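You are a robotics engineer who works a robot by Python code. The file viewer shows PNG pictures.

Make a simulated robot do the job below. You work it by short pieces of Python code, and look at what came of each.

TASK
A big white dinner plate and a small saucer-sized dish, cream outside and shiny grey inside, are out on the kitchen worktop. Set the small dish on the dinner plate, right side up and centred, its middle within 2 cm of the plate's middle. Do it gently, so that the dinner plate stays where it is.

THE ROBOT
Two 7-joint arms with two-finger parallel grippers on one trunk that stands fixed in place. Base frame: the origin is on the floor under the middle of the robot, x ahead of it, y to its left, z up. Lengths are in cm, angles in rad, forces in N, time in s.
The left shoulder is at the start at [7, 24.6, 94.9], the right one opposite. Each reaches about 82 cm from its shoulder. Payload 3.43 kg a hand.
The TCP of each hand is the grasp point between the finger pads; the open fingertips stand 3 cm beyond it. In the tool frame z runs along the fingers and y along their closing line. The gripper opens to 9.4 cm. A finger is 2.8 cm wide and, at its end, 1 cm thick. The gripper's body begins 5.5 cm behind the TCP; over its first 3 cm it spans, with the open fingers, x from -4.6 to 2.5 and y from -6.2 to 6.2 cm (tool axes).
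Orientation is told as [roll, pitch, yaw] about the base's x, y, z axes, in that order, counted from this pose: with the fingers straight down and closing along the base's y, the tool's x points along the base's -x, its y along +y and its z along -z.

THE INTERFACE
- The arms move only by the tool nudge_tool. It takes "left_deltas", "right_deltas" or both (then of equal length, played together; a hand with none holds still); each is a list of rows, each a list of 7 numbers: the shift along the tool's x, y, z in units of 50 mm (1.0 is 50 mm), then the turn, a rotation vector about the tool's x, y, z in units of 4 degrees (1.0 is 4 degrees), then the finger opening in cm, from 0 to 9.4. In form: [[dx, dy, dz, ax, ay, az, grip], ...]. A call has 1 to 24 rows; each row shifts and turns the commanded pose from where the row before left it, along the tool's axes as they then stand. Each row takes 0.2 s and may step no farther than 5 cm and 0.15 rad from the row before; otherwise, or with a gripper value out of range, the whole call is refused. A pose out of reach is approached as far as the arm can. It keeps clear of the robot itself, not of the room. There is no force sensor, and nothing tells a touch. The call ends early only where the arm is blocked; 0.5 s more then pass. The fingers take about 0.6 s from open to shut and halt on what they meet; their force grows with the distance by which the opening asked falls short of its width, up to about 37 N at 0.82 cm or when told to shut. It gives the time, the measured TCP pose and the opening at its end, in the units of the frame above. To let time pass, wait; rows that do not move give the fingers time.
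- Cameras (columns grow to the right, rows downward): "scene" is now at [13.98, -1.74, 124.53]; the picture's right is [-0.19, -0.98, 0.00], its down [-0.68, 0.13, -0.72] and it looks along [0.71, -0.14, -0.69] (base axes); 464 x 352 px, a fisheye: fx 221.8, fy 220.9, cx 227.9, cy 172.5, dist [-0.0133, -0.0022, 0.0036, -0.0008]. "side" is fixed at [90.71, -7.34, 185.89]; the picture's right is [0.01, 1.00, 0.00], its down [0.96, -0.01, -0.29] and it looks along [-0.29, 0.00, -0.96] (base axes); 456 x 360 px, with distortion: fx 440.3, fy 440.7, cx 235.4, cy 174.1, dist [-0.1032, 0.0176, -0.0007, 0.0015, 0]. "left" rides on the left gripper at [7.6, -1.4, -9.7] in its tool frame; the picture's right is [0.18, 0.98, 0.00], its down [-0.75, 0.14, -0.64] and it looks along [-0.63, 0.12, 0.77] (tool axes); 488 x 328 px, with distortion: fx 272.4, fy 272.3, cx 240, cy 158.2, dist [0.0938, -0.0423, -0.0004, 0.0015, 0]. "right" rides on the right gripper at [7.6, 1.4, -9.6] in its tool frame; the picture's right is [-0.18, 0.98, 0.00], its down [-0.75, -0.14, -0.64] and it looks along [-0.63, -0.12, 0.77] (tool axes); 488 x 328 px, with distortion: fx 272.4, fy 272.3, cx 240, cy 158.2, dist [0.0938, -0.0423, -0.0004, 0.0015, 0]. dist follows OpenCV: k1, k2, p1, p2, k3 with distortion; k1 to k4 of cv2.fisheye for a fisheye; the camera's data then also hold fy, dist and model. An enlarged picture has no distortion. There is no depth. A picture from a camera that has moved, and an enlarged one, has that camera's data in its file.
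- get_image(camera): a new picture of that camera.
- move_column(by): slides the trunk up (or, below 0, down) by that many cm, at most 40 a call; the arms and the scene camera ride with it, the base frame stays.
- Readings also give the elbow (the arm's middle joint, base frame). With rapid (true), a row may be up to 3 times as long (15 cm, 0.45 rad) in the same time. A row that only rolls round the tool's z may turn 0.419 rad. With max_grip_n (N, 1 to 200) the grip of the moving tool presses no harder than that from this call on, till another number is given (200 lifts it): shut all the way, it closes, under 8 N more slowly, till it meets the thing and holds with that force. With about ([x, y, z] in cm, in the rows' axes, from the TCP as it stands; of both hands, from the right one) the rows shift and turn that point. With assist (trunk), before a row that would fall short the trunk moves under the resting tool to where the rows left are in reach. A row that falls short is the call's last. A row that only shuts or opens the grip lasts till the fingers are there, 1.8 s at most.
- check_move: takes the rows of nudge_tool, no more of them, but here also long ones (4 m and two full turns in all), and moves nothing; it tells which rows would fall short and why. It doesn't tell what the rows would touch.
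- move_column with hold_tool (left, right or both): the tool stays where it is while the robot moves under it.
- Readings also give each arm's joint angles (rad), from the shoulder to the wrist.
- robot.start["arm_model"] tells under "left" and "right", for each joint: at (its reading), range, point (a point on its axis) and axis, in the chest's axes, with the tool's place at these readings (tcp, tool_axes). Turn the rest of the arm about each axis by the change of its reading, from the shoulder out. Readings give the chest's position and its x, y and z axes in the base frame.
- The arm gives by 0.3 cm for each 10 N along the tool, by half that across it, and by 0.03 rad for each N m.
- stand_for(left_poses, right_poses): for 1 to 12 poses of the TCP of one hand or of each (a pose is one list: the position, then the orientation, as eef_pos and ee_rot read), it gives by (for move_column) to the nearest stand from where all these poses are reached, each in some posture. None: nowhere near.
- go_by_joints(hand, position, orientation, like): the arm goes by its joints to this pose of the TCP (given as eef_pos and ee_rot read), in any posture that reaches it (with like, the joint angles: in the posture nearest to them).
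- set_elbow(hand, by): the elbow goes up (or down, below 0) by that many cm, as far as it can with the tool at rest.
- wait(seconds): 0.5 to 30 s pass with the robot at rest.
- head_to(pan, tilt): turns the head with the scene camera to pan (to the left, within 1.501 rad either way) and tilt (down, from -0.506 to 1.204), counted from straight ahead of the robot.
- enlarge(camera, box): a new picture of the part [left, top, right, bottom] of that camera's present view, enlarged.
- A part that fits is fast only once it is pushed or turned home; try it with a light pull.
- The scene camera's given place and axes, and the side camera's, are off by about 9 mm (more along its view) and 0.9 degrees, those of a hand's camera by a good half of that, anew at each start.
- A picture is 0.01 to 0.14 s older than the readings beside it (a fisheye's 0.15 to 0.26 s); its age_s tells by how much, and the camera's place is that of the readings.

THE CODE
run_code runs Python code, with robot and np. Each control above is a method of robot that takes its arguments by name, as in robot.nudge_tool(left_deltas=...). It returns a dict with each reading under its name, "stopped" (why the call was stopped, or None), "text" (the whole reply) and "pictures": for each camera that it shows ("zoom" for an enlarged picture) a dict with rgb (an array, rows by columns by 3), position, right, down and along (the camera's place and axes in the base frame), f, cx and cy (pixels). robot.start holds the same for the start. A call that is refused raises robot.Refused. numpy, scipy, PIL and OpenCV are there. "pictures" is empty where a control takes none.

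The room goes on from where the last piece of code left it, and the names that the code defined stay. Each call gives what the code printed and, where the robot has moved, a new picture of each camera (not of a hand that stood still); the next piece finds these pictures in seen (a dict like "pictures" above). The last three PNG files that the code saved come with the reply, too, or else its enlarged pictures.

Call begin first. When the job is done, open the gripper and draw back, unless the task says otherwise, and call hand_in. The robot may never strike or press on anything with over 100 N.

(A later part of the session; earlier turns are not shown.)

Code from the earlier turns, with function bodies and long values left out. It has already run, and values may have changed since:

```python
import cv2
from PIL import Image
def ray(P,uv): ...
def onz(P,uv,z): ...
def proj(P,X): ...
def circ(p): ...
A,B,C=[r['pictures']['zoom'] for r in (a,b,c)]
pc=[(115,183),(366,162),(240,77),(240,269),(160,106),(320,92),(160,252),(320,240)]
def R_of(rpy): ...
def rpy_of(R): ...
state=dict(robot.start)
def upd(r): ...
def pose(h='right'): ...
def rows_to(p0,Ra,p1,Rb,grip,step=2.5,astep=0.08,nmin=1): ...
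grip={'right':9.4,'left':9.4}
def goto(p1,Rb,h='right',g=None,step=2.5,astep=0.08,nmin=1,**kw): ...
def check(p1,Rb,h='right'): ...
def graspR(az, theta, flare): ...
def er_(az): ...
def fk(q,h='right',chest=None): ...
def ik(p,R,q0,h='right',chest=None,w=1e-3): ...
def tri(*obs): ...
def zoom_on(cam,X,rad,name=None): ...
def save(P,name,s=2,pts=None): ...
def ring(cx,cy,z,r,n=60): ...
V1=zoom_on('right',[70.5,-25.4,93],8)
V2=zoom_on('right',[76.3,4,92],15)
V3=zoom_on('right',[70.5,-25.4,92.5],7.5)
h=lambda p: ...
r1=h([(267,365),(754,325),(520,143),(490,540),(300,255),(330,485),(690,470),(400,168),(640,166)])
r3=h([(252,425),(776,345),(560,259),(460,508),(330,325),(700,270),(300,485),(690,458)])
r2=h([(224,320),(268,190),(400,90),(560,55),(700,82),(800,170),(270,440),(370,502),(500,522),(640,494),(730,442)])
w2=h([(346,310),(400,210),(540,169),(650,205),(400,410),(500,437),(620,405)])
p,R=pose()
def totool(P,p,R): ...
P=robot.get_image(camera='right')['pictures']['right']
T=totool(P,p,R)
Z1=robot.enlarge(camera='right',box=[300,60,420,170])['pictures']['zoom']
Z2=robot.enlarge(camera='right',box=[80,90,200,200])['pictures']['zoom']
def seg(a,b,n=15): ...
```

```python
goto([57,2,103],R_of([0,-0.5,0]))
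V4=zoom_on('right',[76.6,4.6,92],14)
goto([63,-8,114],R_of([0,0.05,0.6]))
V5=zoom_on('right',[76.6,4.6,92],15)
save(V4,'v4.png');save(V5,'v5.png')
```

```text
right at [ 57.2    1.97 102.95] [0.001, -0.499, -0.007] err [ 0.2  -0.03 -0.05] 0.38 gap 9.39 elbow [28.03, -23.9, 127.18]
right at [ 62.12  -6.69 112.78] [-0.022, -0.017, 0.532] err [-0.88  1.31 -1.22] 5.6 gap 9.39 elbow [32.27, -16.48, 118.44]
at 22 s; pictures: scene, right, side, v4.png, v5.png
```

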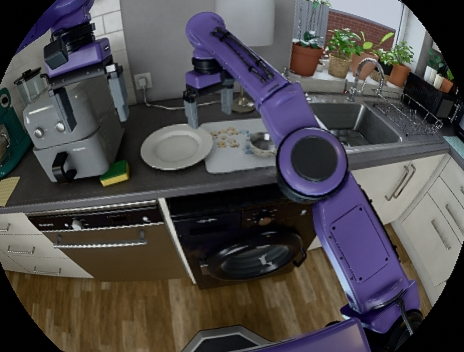

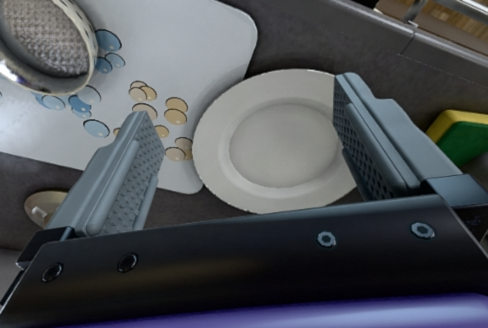

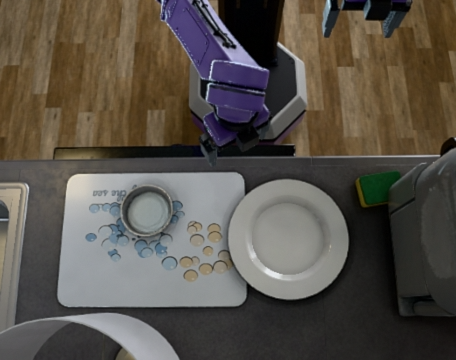

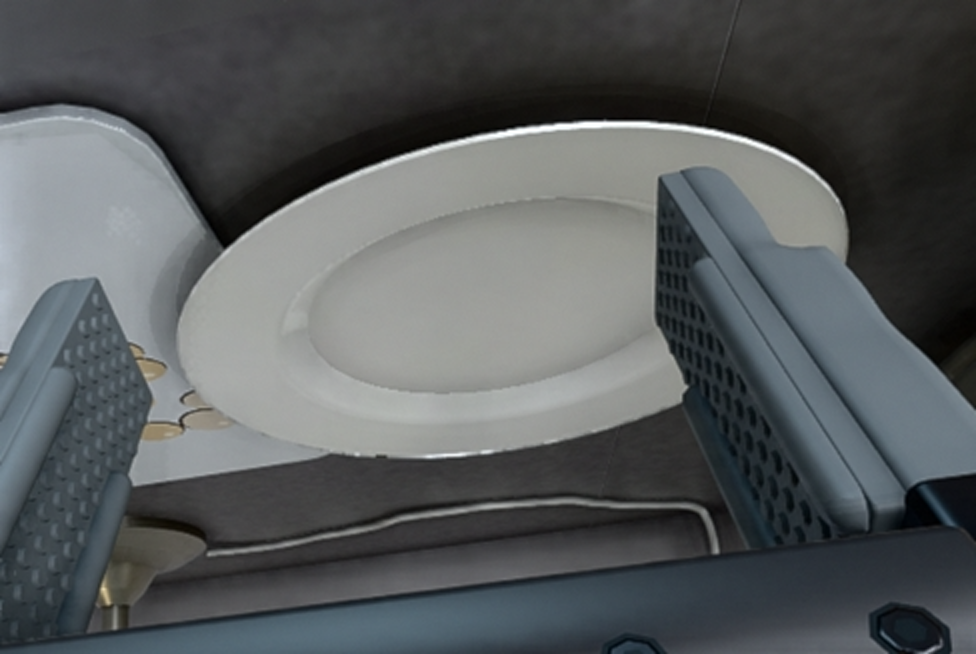

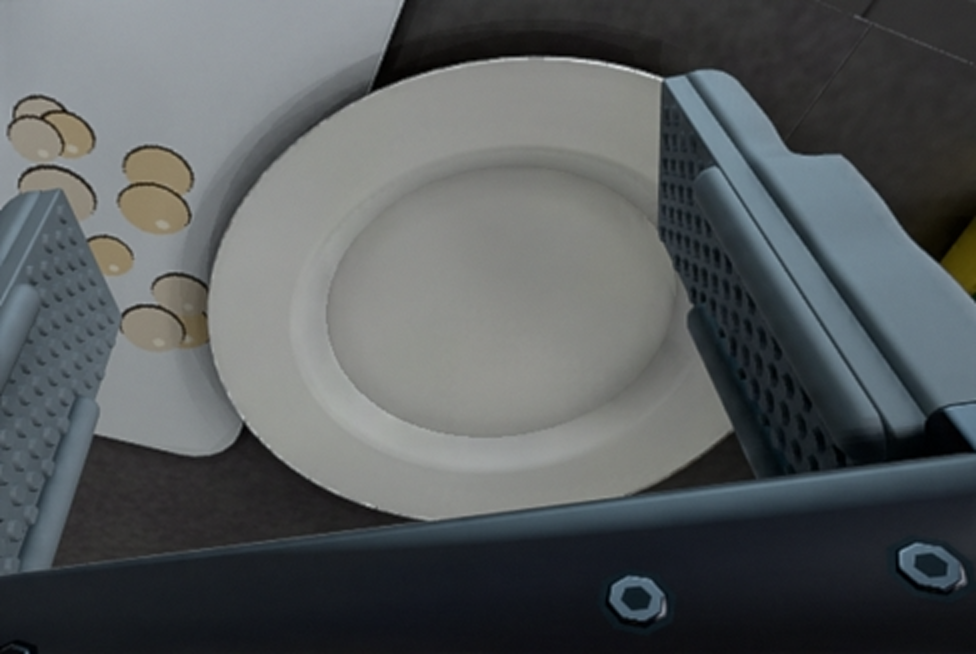

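```python
print(state['text'])
r4=h([(177,335),(224,250),(330,183),(480,133),(620,121),(750,141),(847,225),(240,425),(330,453),(450,457),(600,432),(680,405)])
w4=h([(309,320),(340,264),(420,222),(360,382),(450,393),(560,375),(650,333)])
r5=h([(208,305),(250,190),(372,92),(540,56),(655,76),(243,420),(370,508),(640,490),(730,434)])
w5=h([(328,310),(380,212),(530,166),(640,210),(380,402),(490,437),(620,395),(674,295)])
for z in (92,92.5,93,93.5): print(z,[np.round(circ(onz(P,p,z)),2).tolist() for P,p in ((V2,r2),(V4,r4),(V5,r5))])
for z in (90.5,91,91.5,92): print(z,[np.round(circ(onz(P,p,z)),2).tolist() for P,p in ((V2,w2),(V4,w4),(V5,w5))])
print(tri((V2,h((160,494))),(V5,h((160,341)))))
print(tri((V2,h((202,471))),(V5,h((160,341)))))
print(tri((V2,h((184,421))),(V5,h((114,268)))))
print(tri((V2,h((193,377))),(V5,h((164,224)))))
```

```text
time_s: 21.7
left_eef_pos: [45.92, 14.23, 124.91]
left_ee_rot: [0.0, -0.001, -0.001]
left_finger_gap: 9.39
left_joint angles: [2.868, 0.188, 0.6, 1.216, 0.487, -2.238, 1.286]
left_elbow: [16.88, 28.23, 134.15]
right_eef_pos: [62.12, -6.69, 112.78]
right_ee_rot: [-0.022, -0.017, 0.532]
right_finger_gap: 9.39
right_joint angles: [2.032, -0.183, 1.262, 0.22, -0.148, -2.464, 0.84]
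right_elbow: [32.27, -16.48, 118.44]
right hand out of reach, approached as far as the arm can: row 10 (row 10: the arm is stretched; short by 0.6 cm and 0.035 rad)
right joints allow a turn about the tool's z of: [2.269, -3.84]
trunk travel left (down, up): [-64.9, 19.1]
chest position: [0.09, -0.07, 106.98]
chest axes: [[1.0, 0.0, -0.0001], [0.0, 1.0, 0.0002], [0.0001, -0.0002, 1.0]]
head pan, tilt: [-0.19, 0.766]
92 [[77.59, 4.87, 13.38, 0.06], [78.83, 4.72, 13.87, 0.09], [77.2, 5.19, 13.29, 0.06]]
92.5 [[77.14, 4.84, 13.14, 0.06], [77.79, 4.68, 13.43, 0.09], [76.83, 4.96, 13.07, 0.06]]
93 [[76.68, 4.82, 12.9, 0.06], [76.75, 4.64, 12.99, 0.09], [76.45, 4.72, 12.85, 0.06]]
93.5 [[76.22, 4.8, 12.66, 0.06], [75.71, 4.6, 12.55, 0.08], [76.08, 4.48, 12.63, 0.06]]
90.5 [[77.45, 4.99, 8.05, 0.09], [78.53, 4.73, 8.28, 0.08], [77.07, 5.24, 7.97, 0.09]]
91 [[77.01, 4.97, 7.92, 0.09], [77.59, 4.69, 8.04, 0.08], [76.72, 5.01, 7.85, 0.09]]
91.5 [[76.58, 4.94, 7.78, 0.09], [76.64, 4.65, 7.8, 0.08], [76.36, 4.78, 7.72, 0.09]]
92 [[76.15, 4.92, 7.65, 0.09], [75.7, 4.62, 7.57, 0.07], [76.01, 4.56, 7.6, 0.09]]
(array([ 74.42437342,  -9.26664557, 100.78840804]), [0.04, 0.04])
(array([77.62571845, -9.32051658, 97.19380699]), [0.15, 0.15])
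(array([ 79.67413494, -12.00609719,  91.59595595]), [0.07, 0.07])
(array([ 76.57248142, -10.39516568,  91.83700855]), [0.13, 0.13])
at 22 s; pictures: none, as the robot has not moved
```

```python
f1=h([(310,295),(690,275),(490,450),(380,405),(620,405)])
for z in (91.5,92,92.5): print(z,np.round(circ(onz(V1,f1,z)),2))
Cd=np.array([70.55,-25.2,0]); Cp=np.array([76.5,4.7,0])
AZ,TH,FL=254,37,11
Rg=graspR(AZ,TH,FL); er=er_(AZ); et=er_(AZ+90); up=np.cos(np.radians(FL))*np.array([0,0,1.])+np.sin(np.radians(FL))*er
Tpt=Cd+5.15*er+[0,0,93.6]
K=Tpt+0.8*et+(93.2-93.6)*up/up[2]
G=K-3*Rg[:,2]
Gp=G+Cp-Cd
print(G,Gp,rpy_of(Rg))
check(Gp+[0,0,6],Rg); check(Gp,Rg)
goto([60,-20,108],R_of([0.1,-0.35,-0.1]),g=3.0)
goto(G+6*up,Rg)
goto(G+3.5*up,Rg,step=1)
def tips(p,R,g):
    out=[]
    for s in(1,-1):
        for a,b in(([1.4,s*g/2,3],[-1.4,s*g/2,3]),([1.4,s*g/2,3],[1.4,s*g/2,0]),([-1.4,s*g/2,3],[-1.4,s*g/2,0])):
            out.append(seg(a,b))
    return np.vstack(out)@R.T+p
Za=zoom_on('right',[69.5,-28,95],7); Zb=zoom_on('side',[69,-27,95],11); Zc=zoom_on('scene',[69,-27,95],11)
ov=[(ring(70.55,-25.2,94.6,5.6),(255,0,0)),(tips(*pose(),3.0),(0,255,0))]
save(Za,'a.png',2,ov);save(Zb,'b.png',2,ov);save(Zc,'c.png',2,ov)
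```

```text
91.5 [ 70.82 -25.1    4.71   0.13]
92 [ 70.48 -25.11   4.62   0.13]
92.5 [ 70.15 -25.11   4.53   0.13]
[ 68.05939266 -30.23807027  95.55188698] [74.00939266 -0.33807027 95.55188698] [ 0.23874836 -0.63199796 -0.42205881]
every row is in reach
every row is in reach
right at [ 59.88 -20.14 107.93] [0.105, -0.355, -0.103] err [-0.12 -0.14 -0.07] 0.4 gap 2.99 elbow [25.81, -40.48, 122.34]
right at [ 67.9  -31.15 101.43] [0.24, -0.631, -0.42] err [ 0.16  0.19 -0.01] 0.18 gap 2.99 elbow [25.52, -44.23, 117.73]
right at [ 67.8  -30.77  99.02] [0.237, -0.629, -0.43] err [-0.08  0.11  0.03] 0.55 gap 2.99 elbow [25.61, -44.33, 116.81]
at 27 s; pictures: scene, right, side, a.png, b.png, c.png
```

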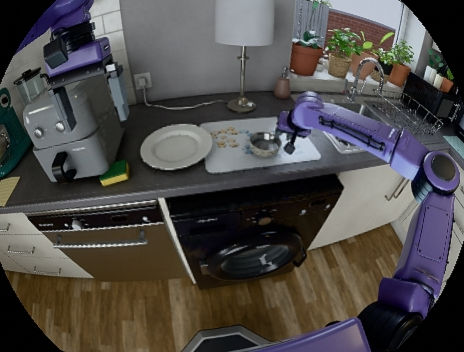

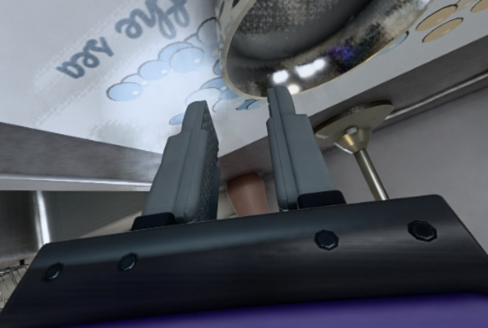

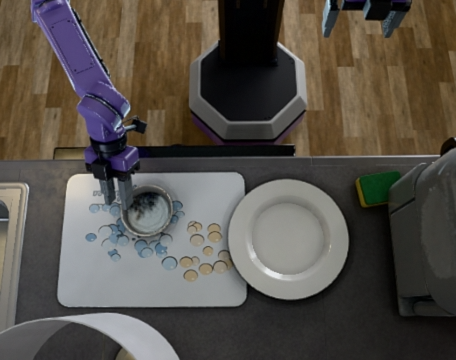

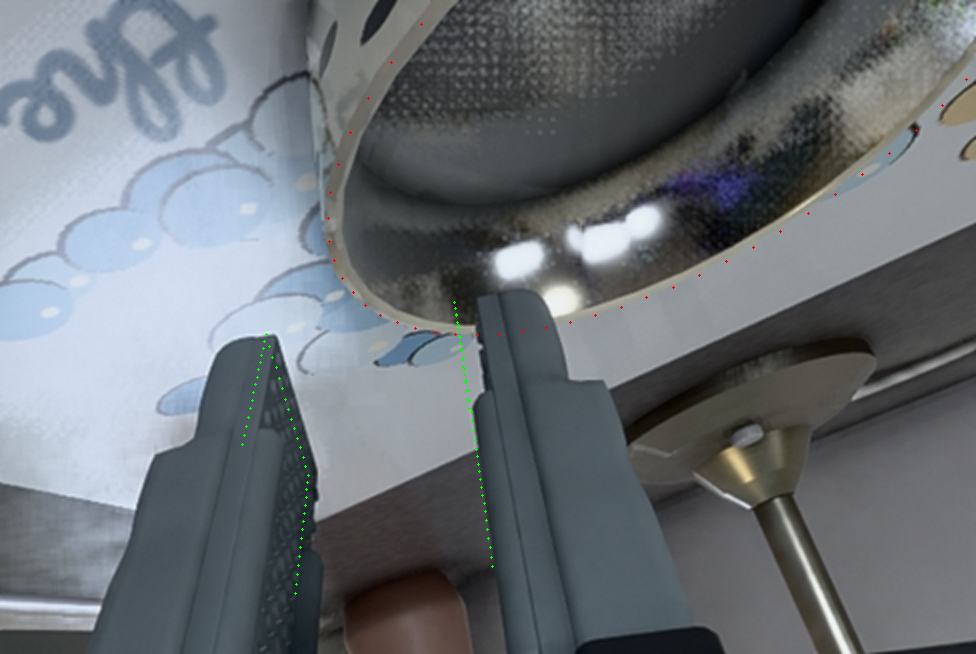

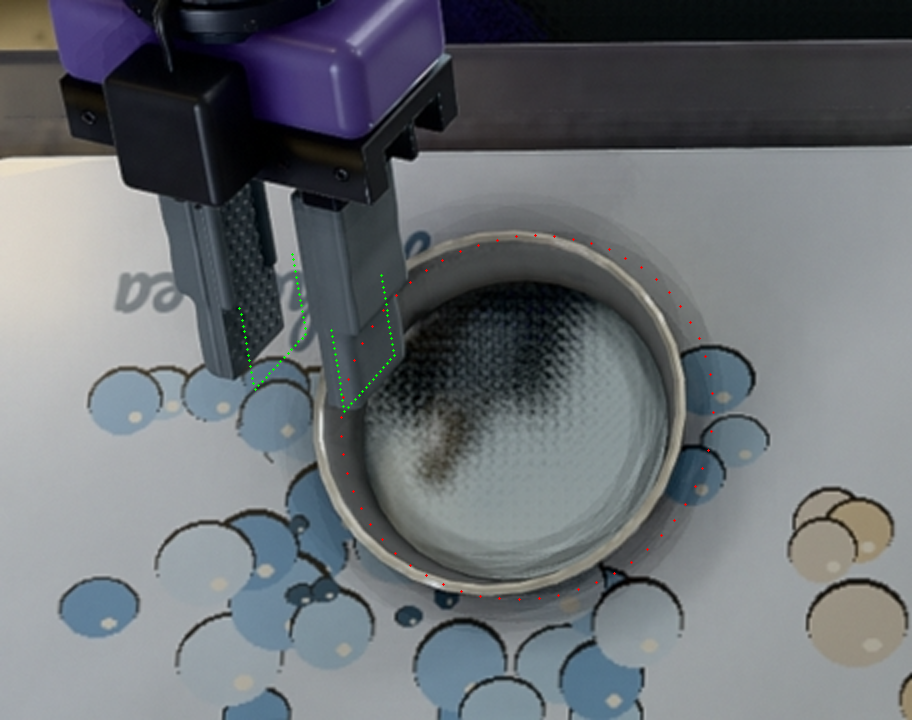

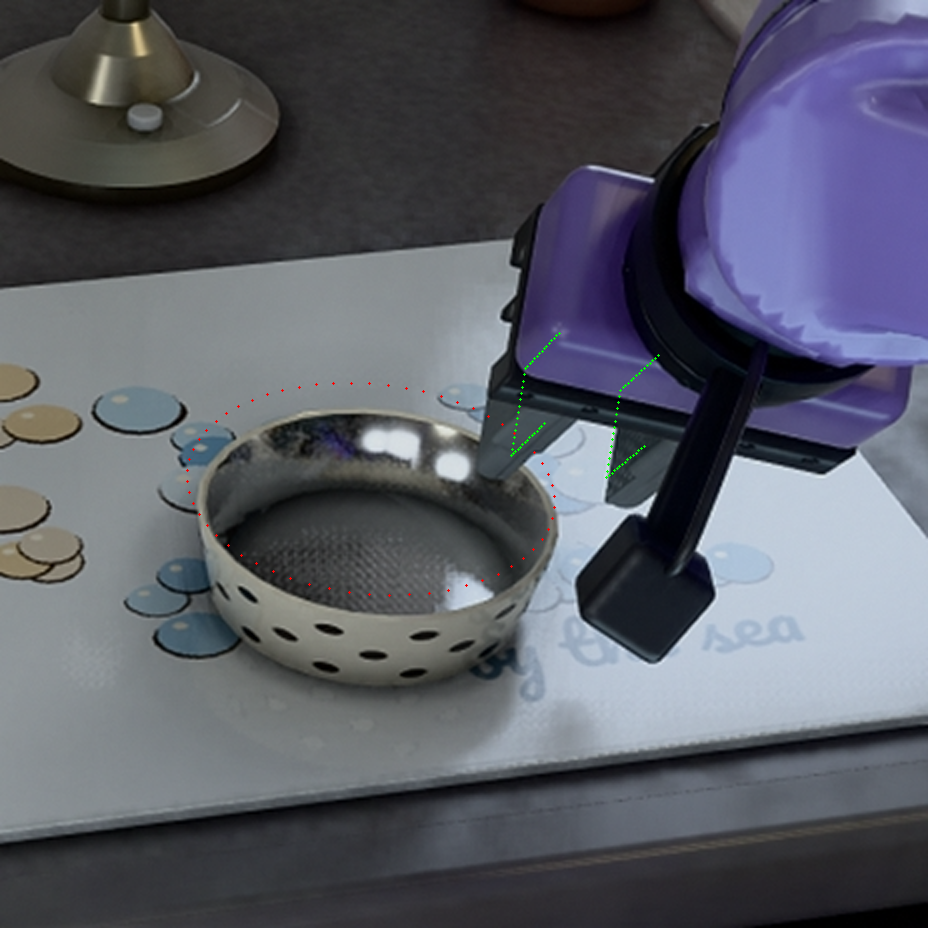

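```python
G=G+[0,-0.15,0.05]
goto(G+1.2*up,Rg,g=2.6,step=0.6)
goto(G,Rg,step=0.4)
Za=zoom_on('right',[69.5,-28,94],7); Zb=zoom_on('side',[70,-26,95],10); Zc=zoom_on('scene',[70,-26,94],10)
ov=[(ring(70.55,-25.2,94.6,5.6),(255,0,0)),(tips(*pose(),2.6),(0,255,0))]
save(Za,'a.png',2,ov);save(Zb,'b.png',2,ov);save(Zc,'c.png',2,ov)
```

```text
right at [ 68.02 -30.72  96.82] [0.238, -0.631, -0.421] err [ 0.02 -0.11  0.04] 0.08 gap 2.58 elbow [26.23, -44.5, 116.74]
right at [ 68.1  -30.46  95.38] [0.238, -0.631, -0.421] err [ 0.04 -0.07 -0.22] 0.08 gap 2.58 elbow [26.45, -44.55, 116.16]
at 30 s; pictures: scene, right, side, a.png, b.png, c.png
```

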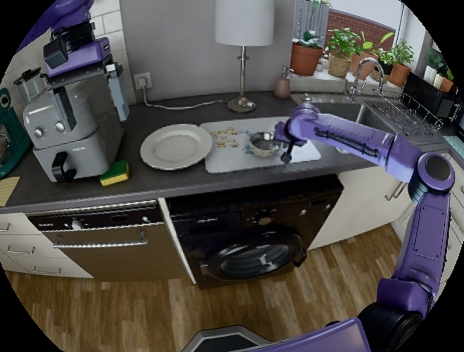

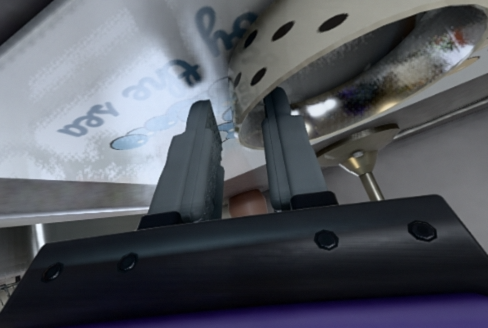

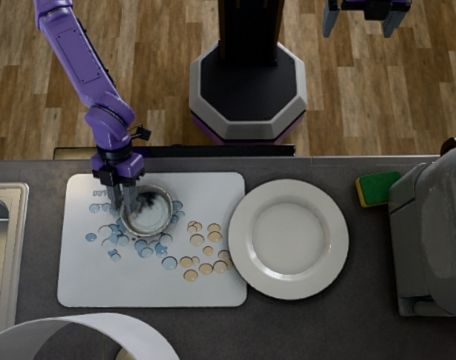

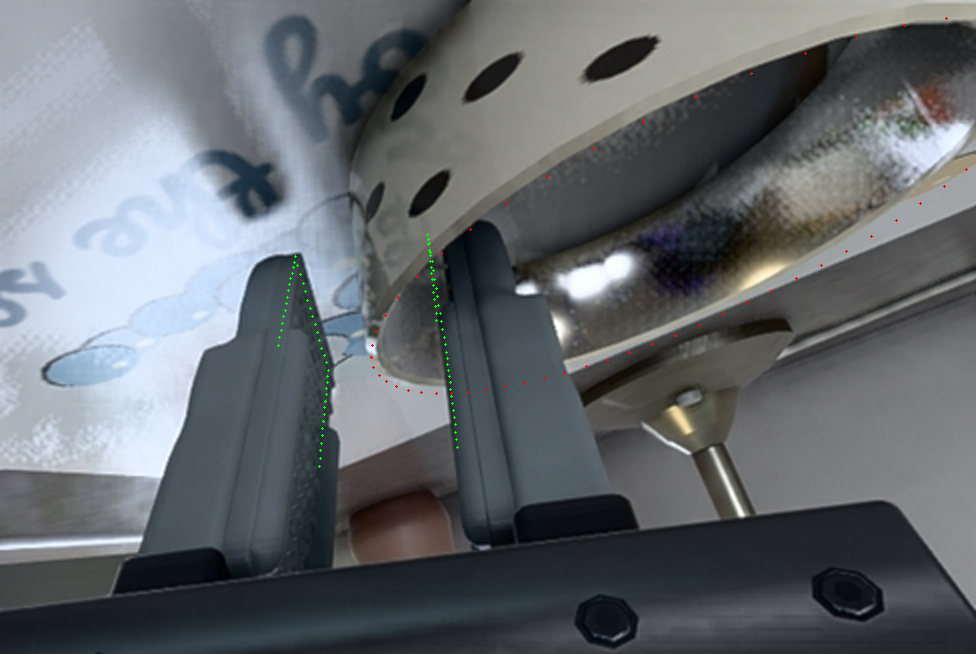

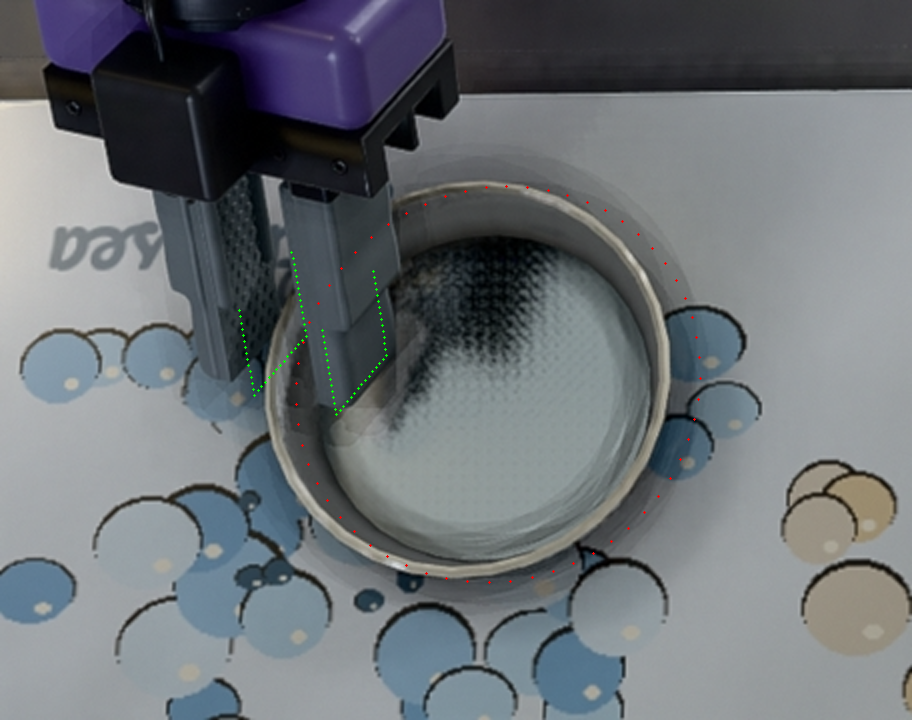

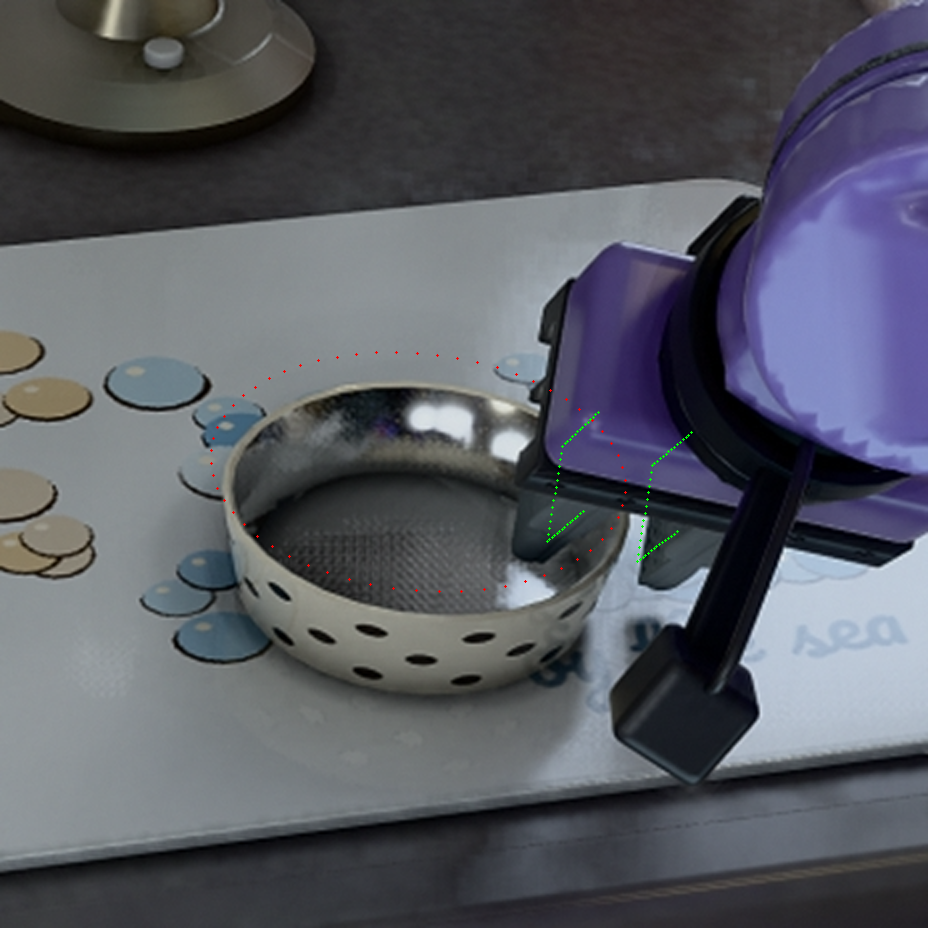

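```python
H0=robot.get_image(camera='right')['pictures']['right']; pose0=pose()
rows=[[0,0,0,0,0,0,g] for g in (2.2,1.8,1.4,1.0,0.6,0.0,0.0,0.0)]
r=upd(robot.nudge_tool(right_deltas=rows)); grip['right']=0.0
print(r['text'])
H1=robot.get_image(camera='right')['pictures']['right']; pose1=pose()
Za=zoom_on('right',[69.5,-28,94],7); Zb=zoom_on('side',[70,-26,95],10); Zc=zoom_on('scene',[70,-26,94],10)
ov=[(ring(70.55,-25.2,94.6,5.6),(255,0,0))]
save(Za,'a.png',2,ov);save(Zb,'b.png',2,ov);save(Zc,'c.png',2,ov)
```

```text
time_s: 37.1
left_eef_pos: [45.92, 14.22, 124.92]
left_ee_rot: [0.0, -0.001, -0.001]
left_finger_gap: 9.39
left_joint angles: [2.868, 0.187, 0.6, 1.215, 0.489, -2.241, 1.288]
left_elbow: [17.04, 28.63, 134.02]
right_eef_pos: [68.11, -30.46, 95.43]
right_ee_rot: [0.238, -0.627, -0.42]
right_finger_gap: 0.87
right_joint angles: [2.101, 0.822, 0.918, 1.503, -1.395, -0.967, 1.342]
right_elbow: [26.48, -44.37, 116.51]
right joints allow a turn about the tool's z of: [3.316, -4.363]
trunk travel left (down, up): [-65.0, 19.0]
chest position: [-0.01, -0.01, 107.04]
chest axes: [[1.0, 0.0, 0.0], [0.0, 1.0, 0.0001], [0.0, -0.0001, 1.0]]
head pan, tilt: [-0.19, 0.766]
at 37 s; pictures: scene, right, side, a.png, b.png, c.png
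```

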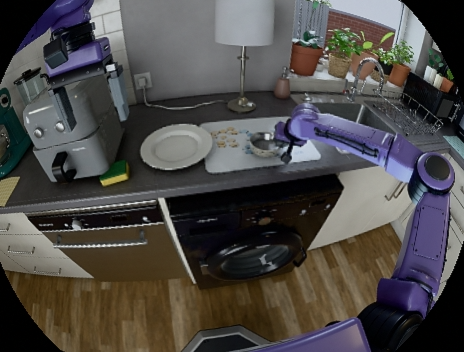

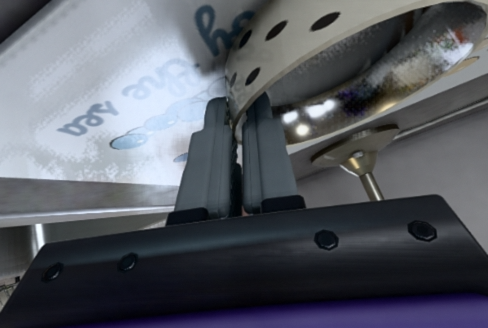

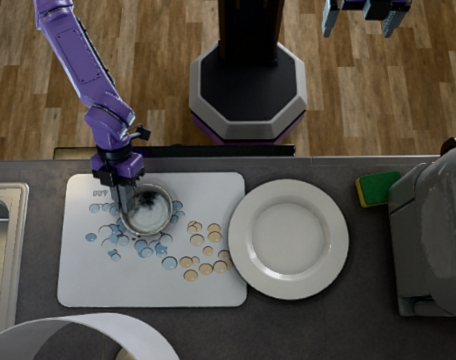

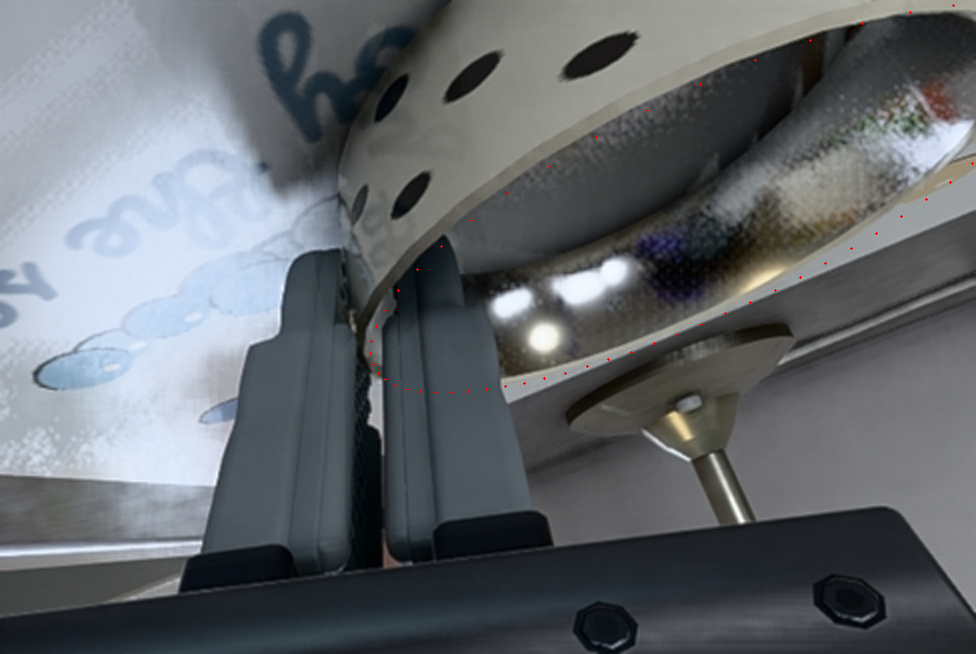

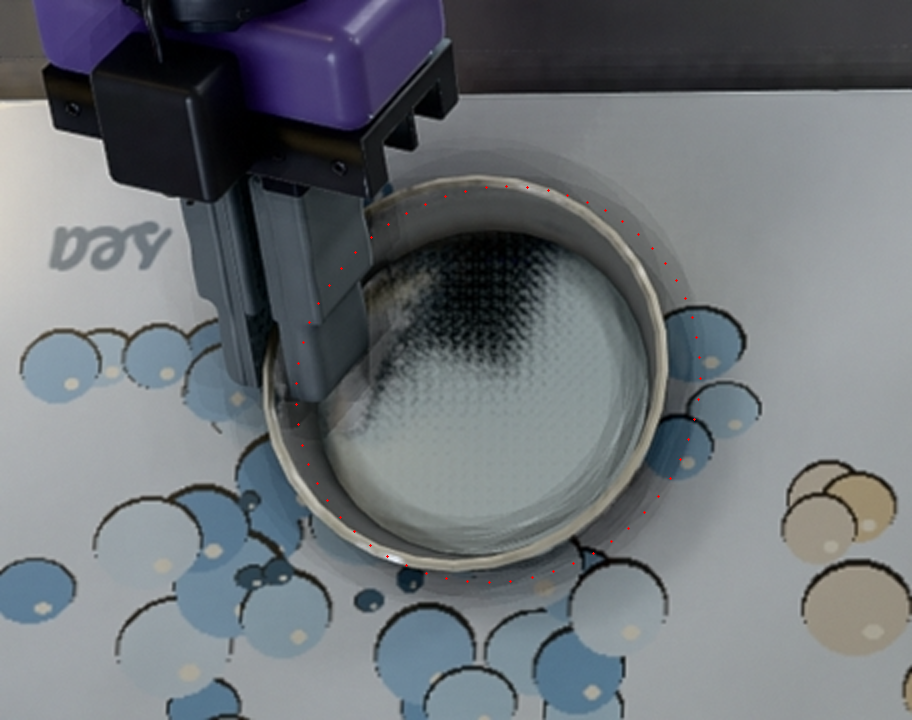

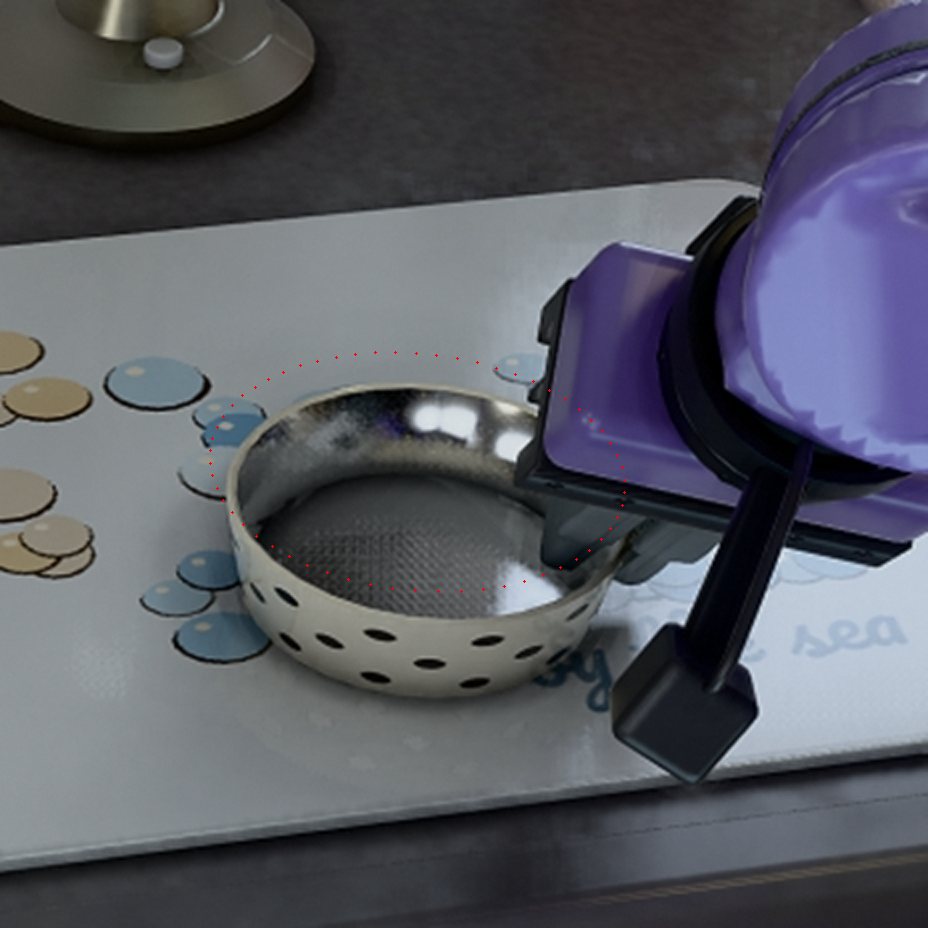

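```python
pg,Rgr=pose()
goto(pg+[0,0,1.5],Rgr,step=0.5)
goto(pg+[0,0,6],Rgr,step=1)
upd(robot.wait(seconds=1))
H2=robot.get_image(camera='right')['pictures']['right']
im=np.hstack([H1['rgb'],H2['rgb']]); bl=(0.5*H1['rgb']+0.5*H2['rgb']).astype(np.uint8)
Image.fromarray(cv2.resize(bl,None,fx=2,fy=2,interpolation=cv2.INTER_CUBIC)).save('a.png')
Zb=zoom_on('side',[70,-26,101],10); Zc=zoom_on('scene',[70,-26,98],10)
ov=[(ring(70.35,-25.3,100.6,5.6),(255,0,0))]
save(Zb,'b.png',2,ov);save(Zc,'c.png',2,ov)
print(state['right_finger_gap'])
```

```text
right at [ 68.1  -30.25  96.91] [0.234, -0.637, -0.421] err [-0.01  0.21 -0.02] 0.63 gap 0.87 elbow [26.14, -44.39, 116.38]
right at [ 68.07 -30.72 101.57] [0.243, -0.625, -0.415] err [-0.04 -0.26  0.14] 0.52 gap 0.87 elbow [25.64, -43.82, 117.66]
0.87
at 41 s; pictures: scene, right, side, a.png, b.png, c.png
```

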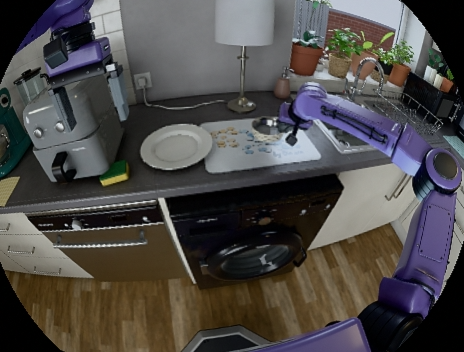

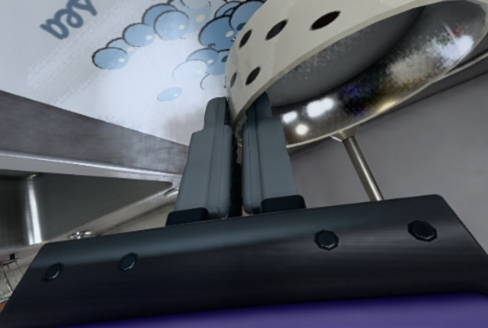

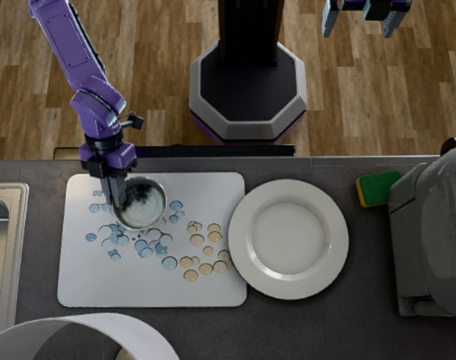

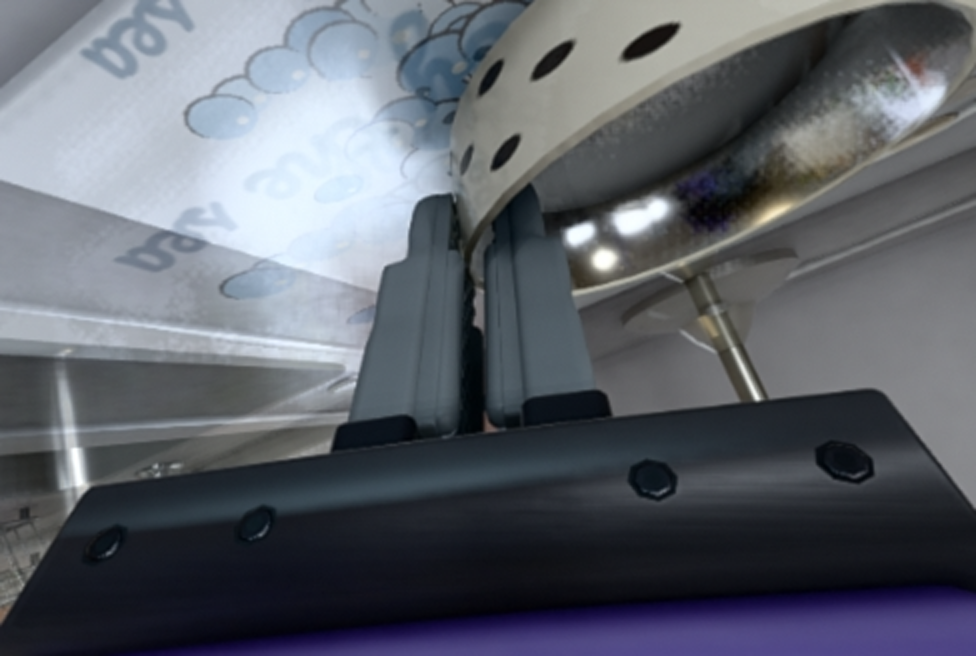

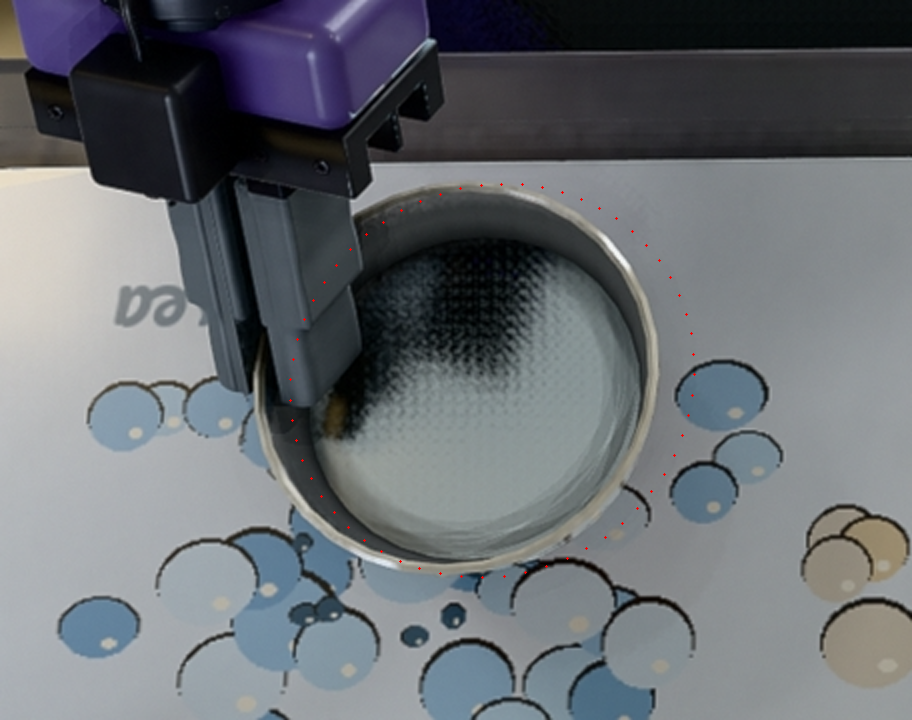

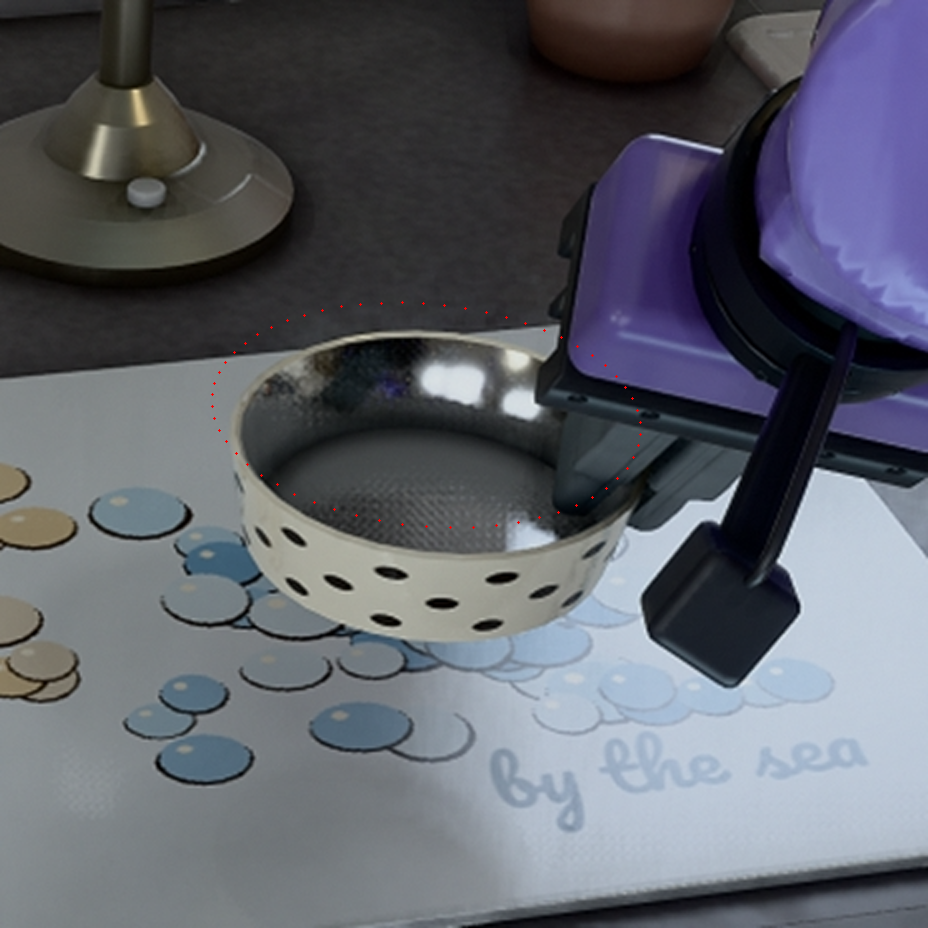

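```python
Gp=np.array([74.26,-0.46,pg[2]])
check(Gp+[0,0,5.5],Rgr)
goto(Gp+[0,0,5.5],Rgr,step=1.5)
goto(Gp+[0,0,2.5],Rgr,step=0.7)
print(state['text'])
Zb=zoom_on('side',[76.3,4.2,94],15); Zc=zoom_on('scene',[76,4.5,93],14)
H3=robot.get_image(camera='right')['pictures']['right']
ov=[(ring(76.5,4.7,94.6+2.5,5.6),(255,0,0)),(ring(76.5,4.7,93.1,12.85),(0,255,0)),(ring(76.5,4.7,91.55,7.75),(0,0,255))]
save(H3,'a.png',2,ov);save(Zb,'b.png',2,ov);save(Zc,'c.png',2,ov)
```

```text
every row is in reach
right at [ 74.34  -0.51 100.7 ] [0.24, -0.628, -0.421] err [ 0.08 -0.05 -0.23] 0.11 gap 0.87 elbow [34.27, -18.39, 114.22]
right at [74.24 -0.4  98.16] [0.235, -0.627, -0.421] err [-0.02  0.06  0.23] 0.21 gap 0.87 elbow [34.37, -19.02, 113.95]
time_s: 46.9
left_eef_pos: [45.97, 14.26, 124.9]
left_ee_rot: [0.0, 0.001, -0.001]
left_finger_gap: 9.39
left_joint angles: [2.868, 0.188, 0.6, 1.216, 0.487, -2.238, 1.286]
left_elbow: [17.08, 28.53, 134.21]
right_eef_pos: [74.24, -0.4, 98.16]
right_ee_rot: [0.235, -0.627, -0.421]
right_finger_gap: 0.87
right_joint angles: [1.869, -0.11, 1.051, 0.663, -1.119, -1.183, 1.497]
right_elbow: [34.37, -19.02, 113.95]
right joints allow a turn about the tool's z of: [1.571, -4.538]
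trunk travel left (down, up): [-65.0, 19.0]
chest position: [0.02, 0.01, 107.09]
chest axes: [[1.0, 0.0, -0.0004], [0.0, 1.0, -0.0001], [0.0004, 0.0001, 1.0]]
head pan, tilt: [-0.19, 0.766]
at 47 s; pictures: scene, right, side, a.png, b.png, c.png
```

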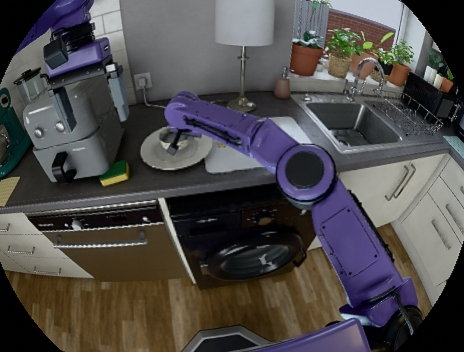

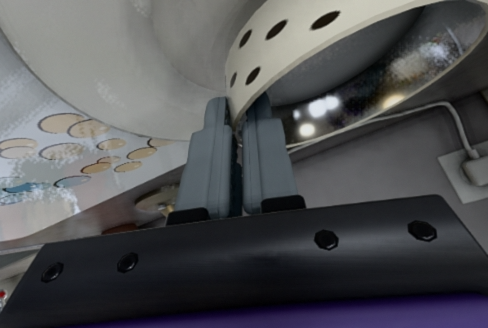

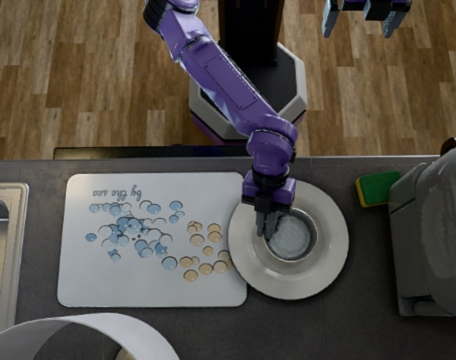

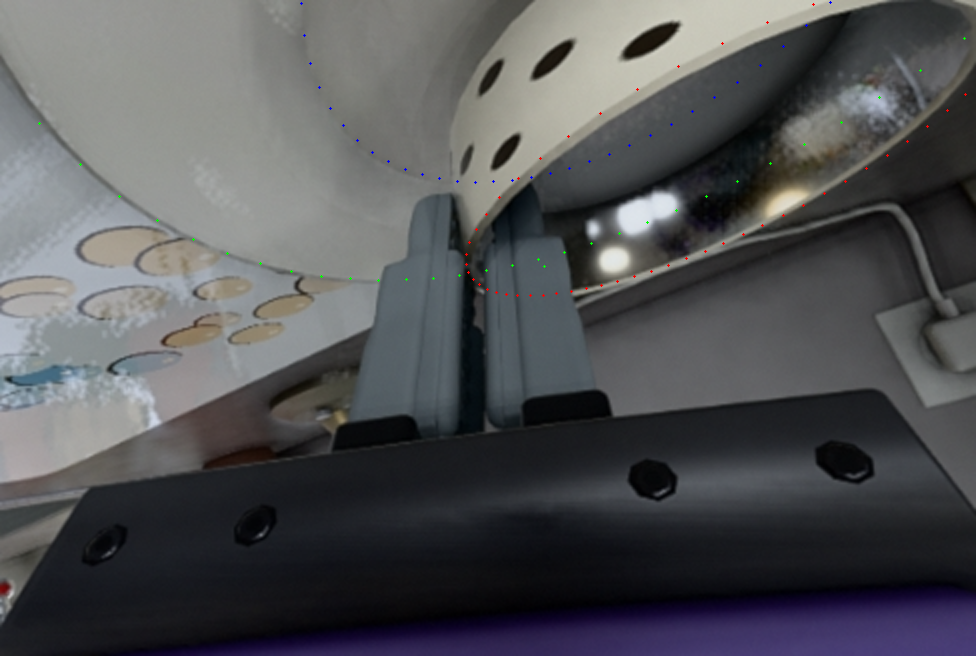

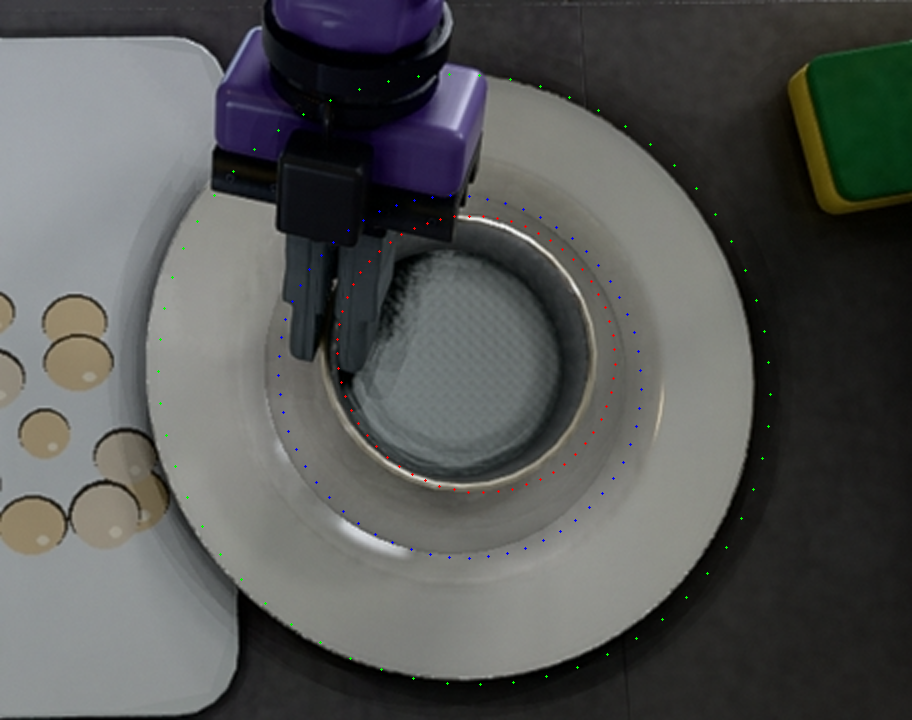

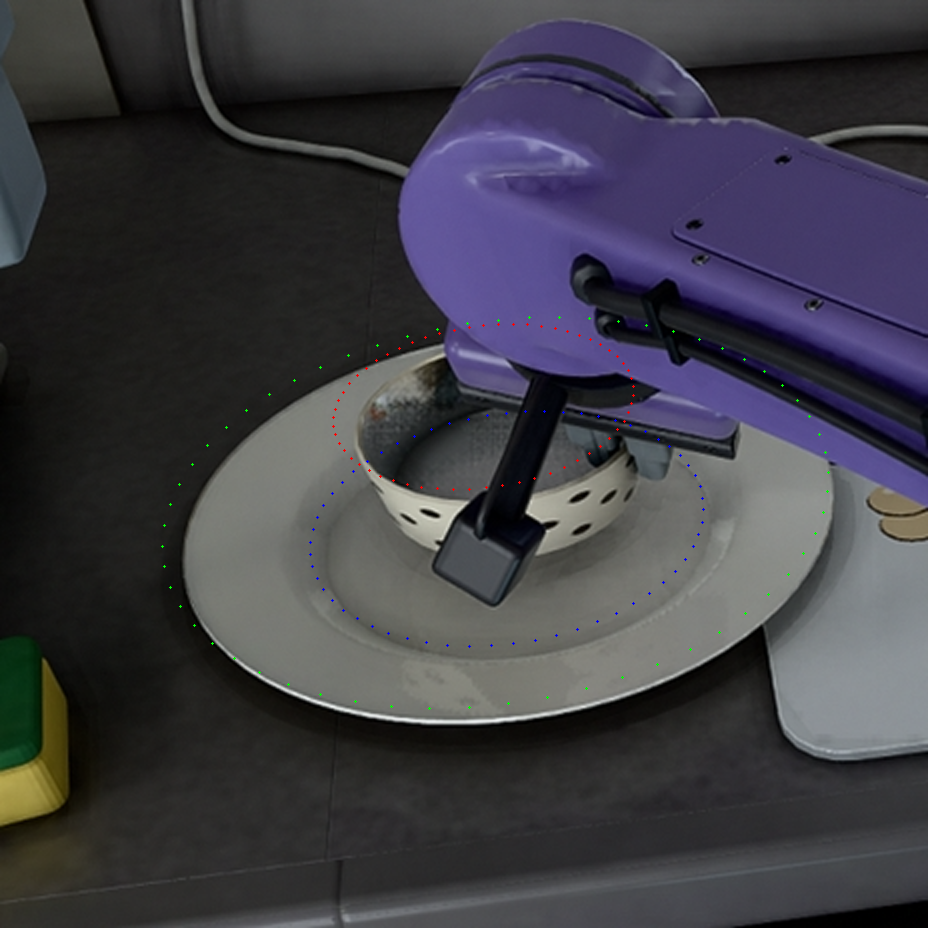

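```python
def shift(d,g=None,n=1,h_='right'):
    if g is not None: grip[h_]=g
    p,R=pose(h_); dd=R.T@np.array(d,float)/n/5
    return upd(robot.nudge_tool(**{h_+'_deltas':[[*map(float,dd),0,0,0,grip[h_]]]*n}))
def dots(P):
    g=cv2.cvtColor(P['rgb'],cv2.COLOR_RGB2GRAY).astype(float); out=[]
    for (u,v,a,b) in((325,20,19,13),(276,29,15,13),(253,75,11,12)):
        w=g[v-b:v+b+1,u-a:u+a+1]; t=(np.percentile(w,80)+w.min())/2
        m=np.clip(t-w,0,None); yy,xx=np.mgrid[v-b:v+b+1,u-a:u+a+1]
        out+= [(m*xx).sum()/m.sum(),(m*yy).sum()/m.sum()]
    return np.round(out,1)
for H in(H1,H2,H3): print(dots(H))
goto(Gp+[0,0.05,0.9],Rgr,step=0.3)
def look():
    P=robot.get_image(camera='right')['pictures']['right']
    print(state['right_eef_pos'],state['right_ee_rot'],state['right_finger_gap'],dots(P)); return P
L=[look()]
for i in range(3):
    shift([0,0,-0.2],n=2); L.append(look())
Zb=zoom_on('side',[76.3,4.2,94],10); Zc=zoom_on('scene',[75,4.5,92.5],9)
save(Zb,'b.png',2);save(Zc,'c.png',2)
```

```text
[324.6  21.  275.3  30.2 252.   76.2]
[324.7  19.9 276.   29.2 252.2  75.7]
[324.6  19.9 275.8  29.3 252.4  75.3]
right at [74.37 -0.4  96.21] [0.235, -0.627, -0.421] err [ 0.11  0.01 -0.12] 0.21 gap 0.87 elbow [34.68, -18.97, 113.42]
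[74.37, -0.4, 96.21] [0.235, -0.627, -0.421] 0.87 [324.7  19.8 275.7  29.3 252.4  75.3]
[74.23, -0.5, 96.0] [0.235, -0.627, -0.421] 0.87 [324.7  19.8 275.7  29.4 252.4  75.3]
[74.27, -0.47, 95.55] [0.235, -0.627, -0.421] 0.87 [324.7  19.8 275.6  29.4 252.5  75.3]
[74.26, -0.39, 95.62] [0.235, -0.627, -0.421] 0.87 [324.7  19.8 275.6  29.4 252.5  75.3]
at 51 s; pictures: scene, right, side, b.png, c.png
```

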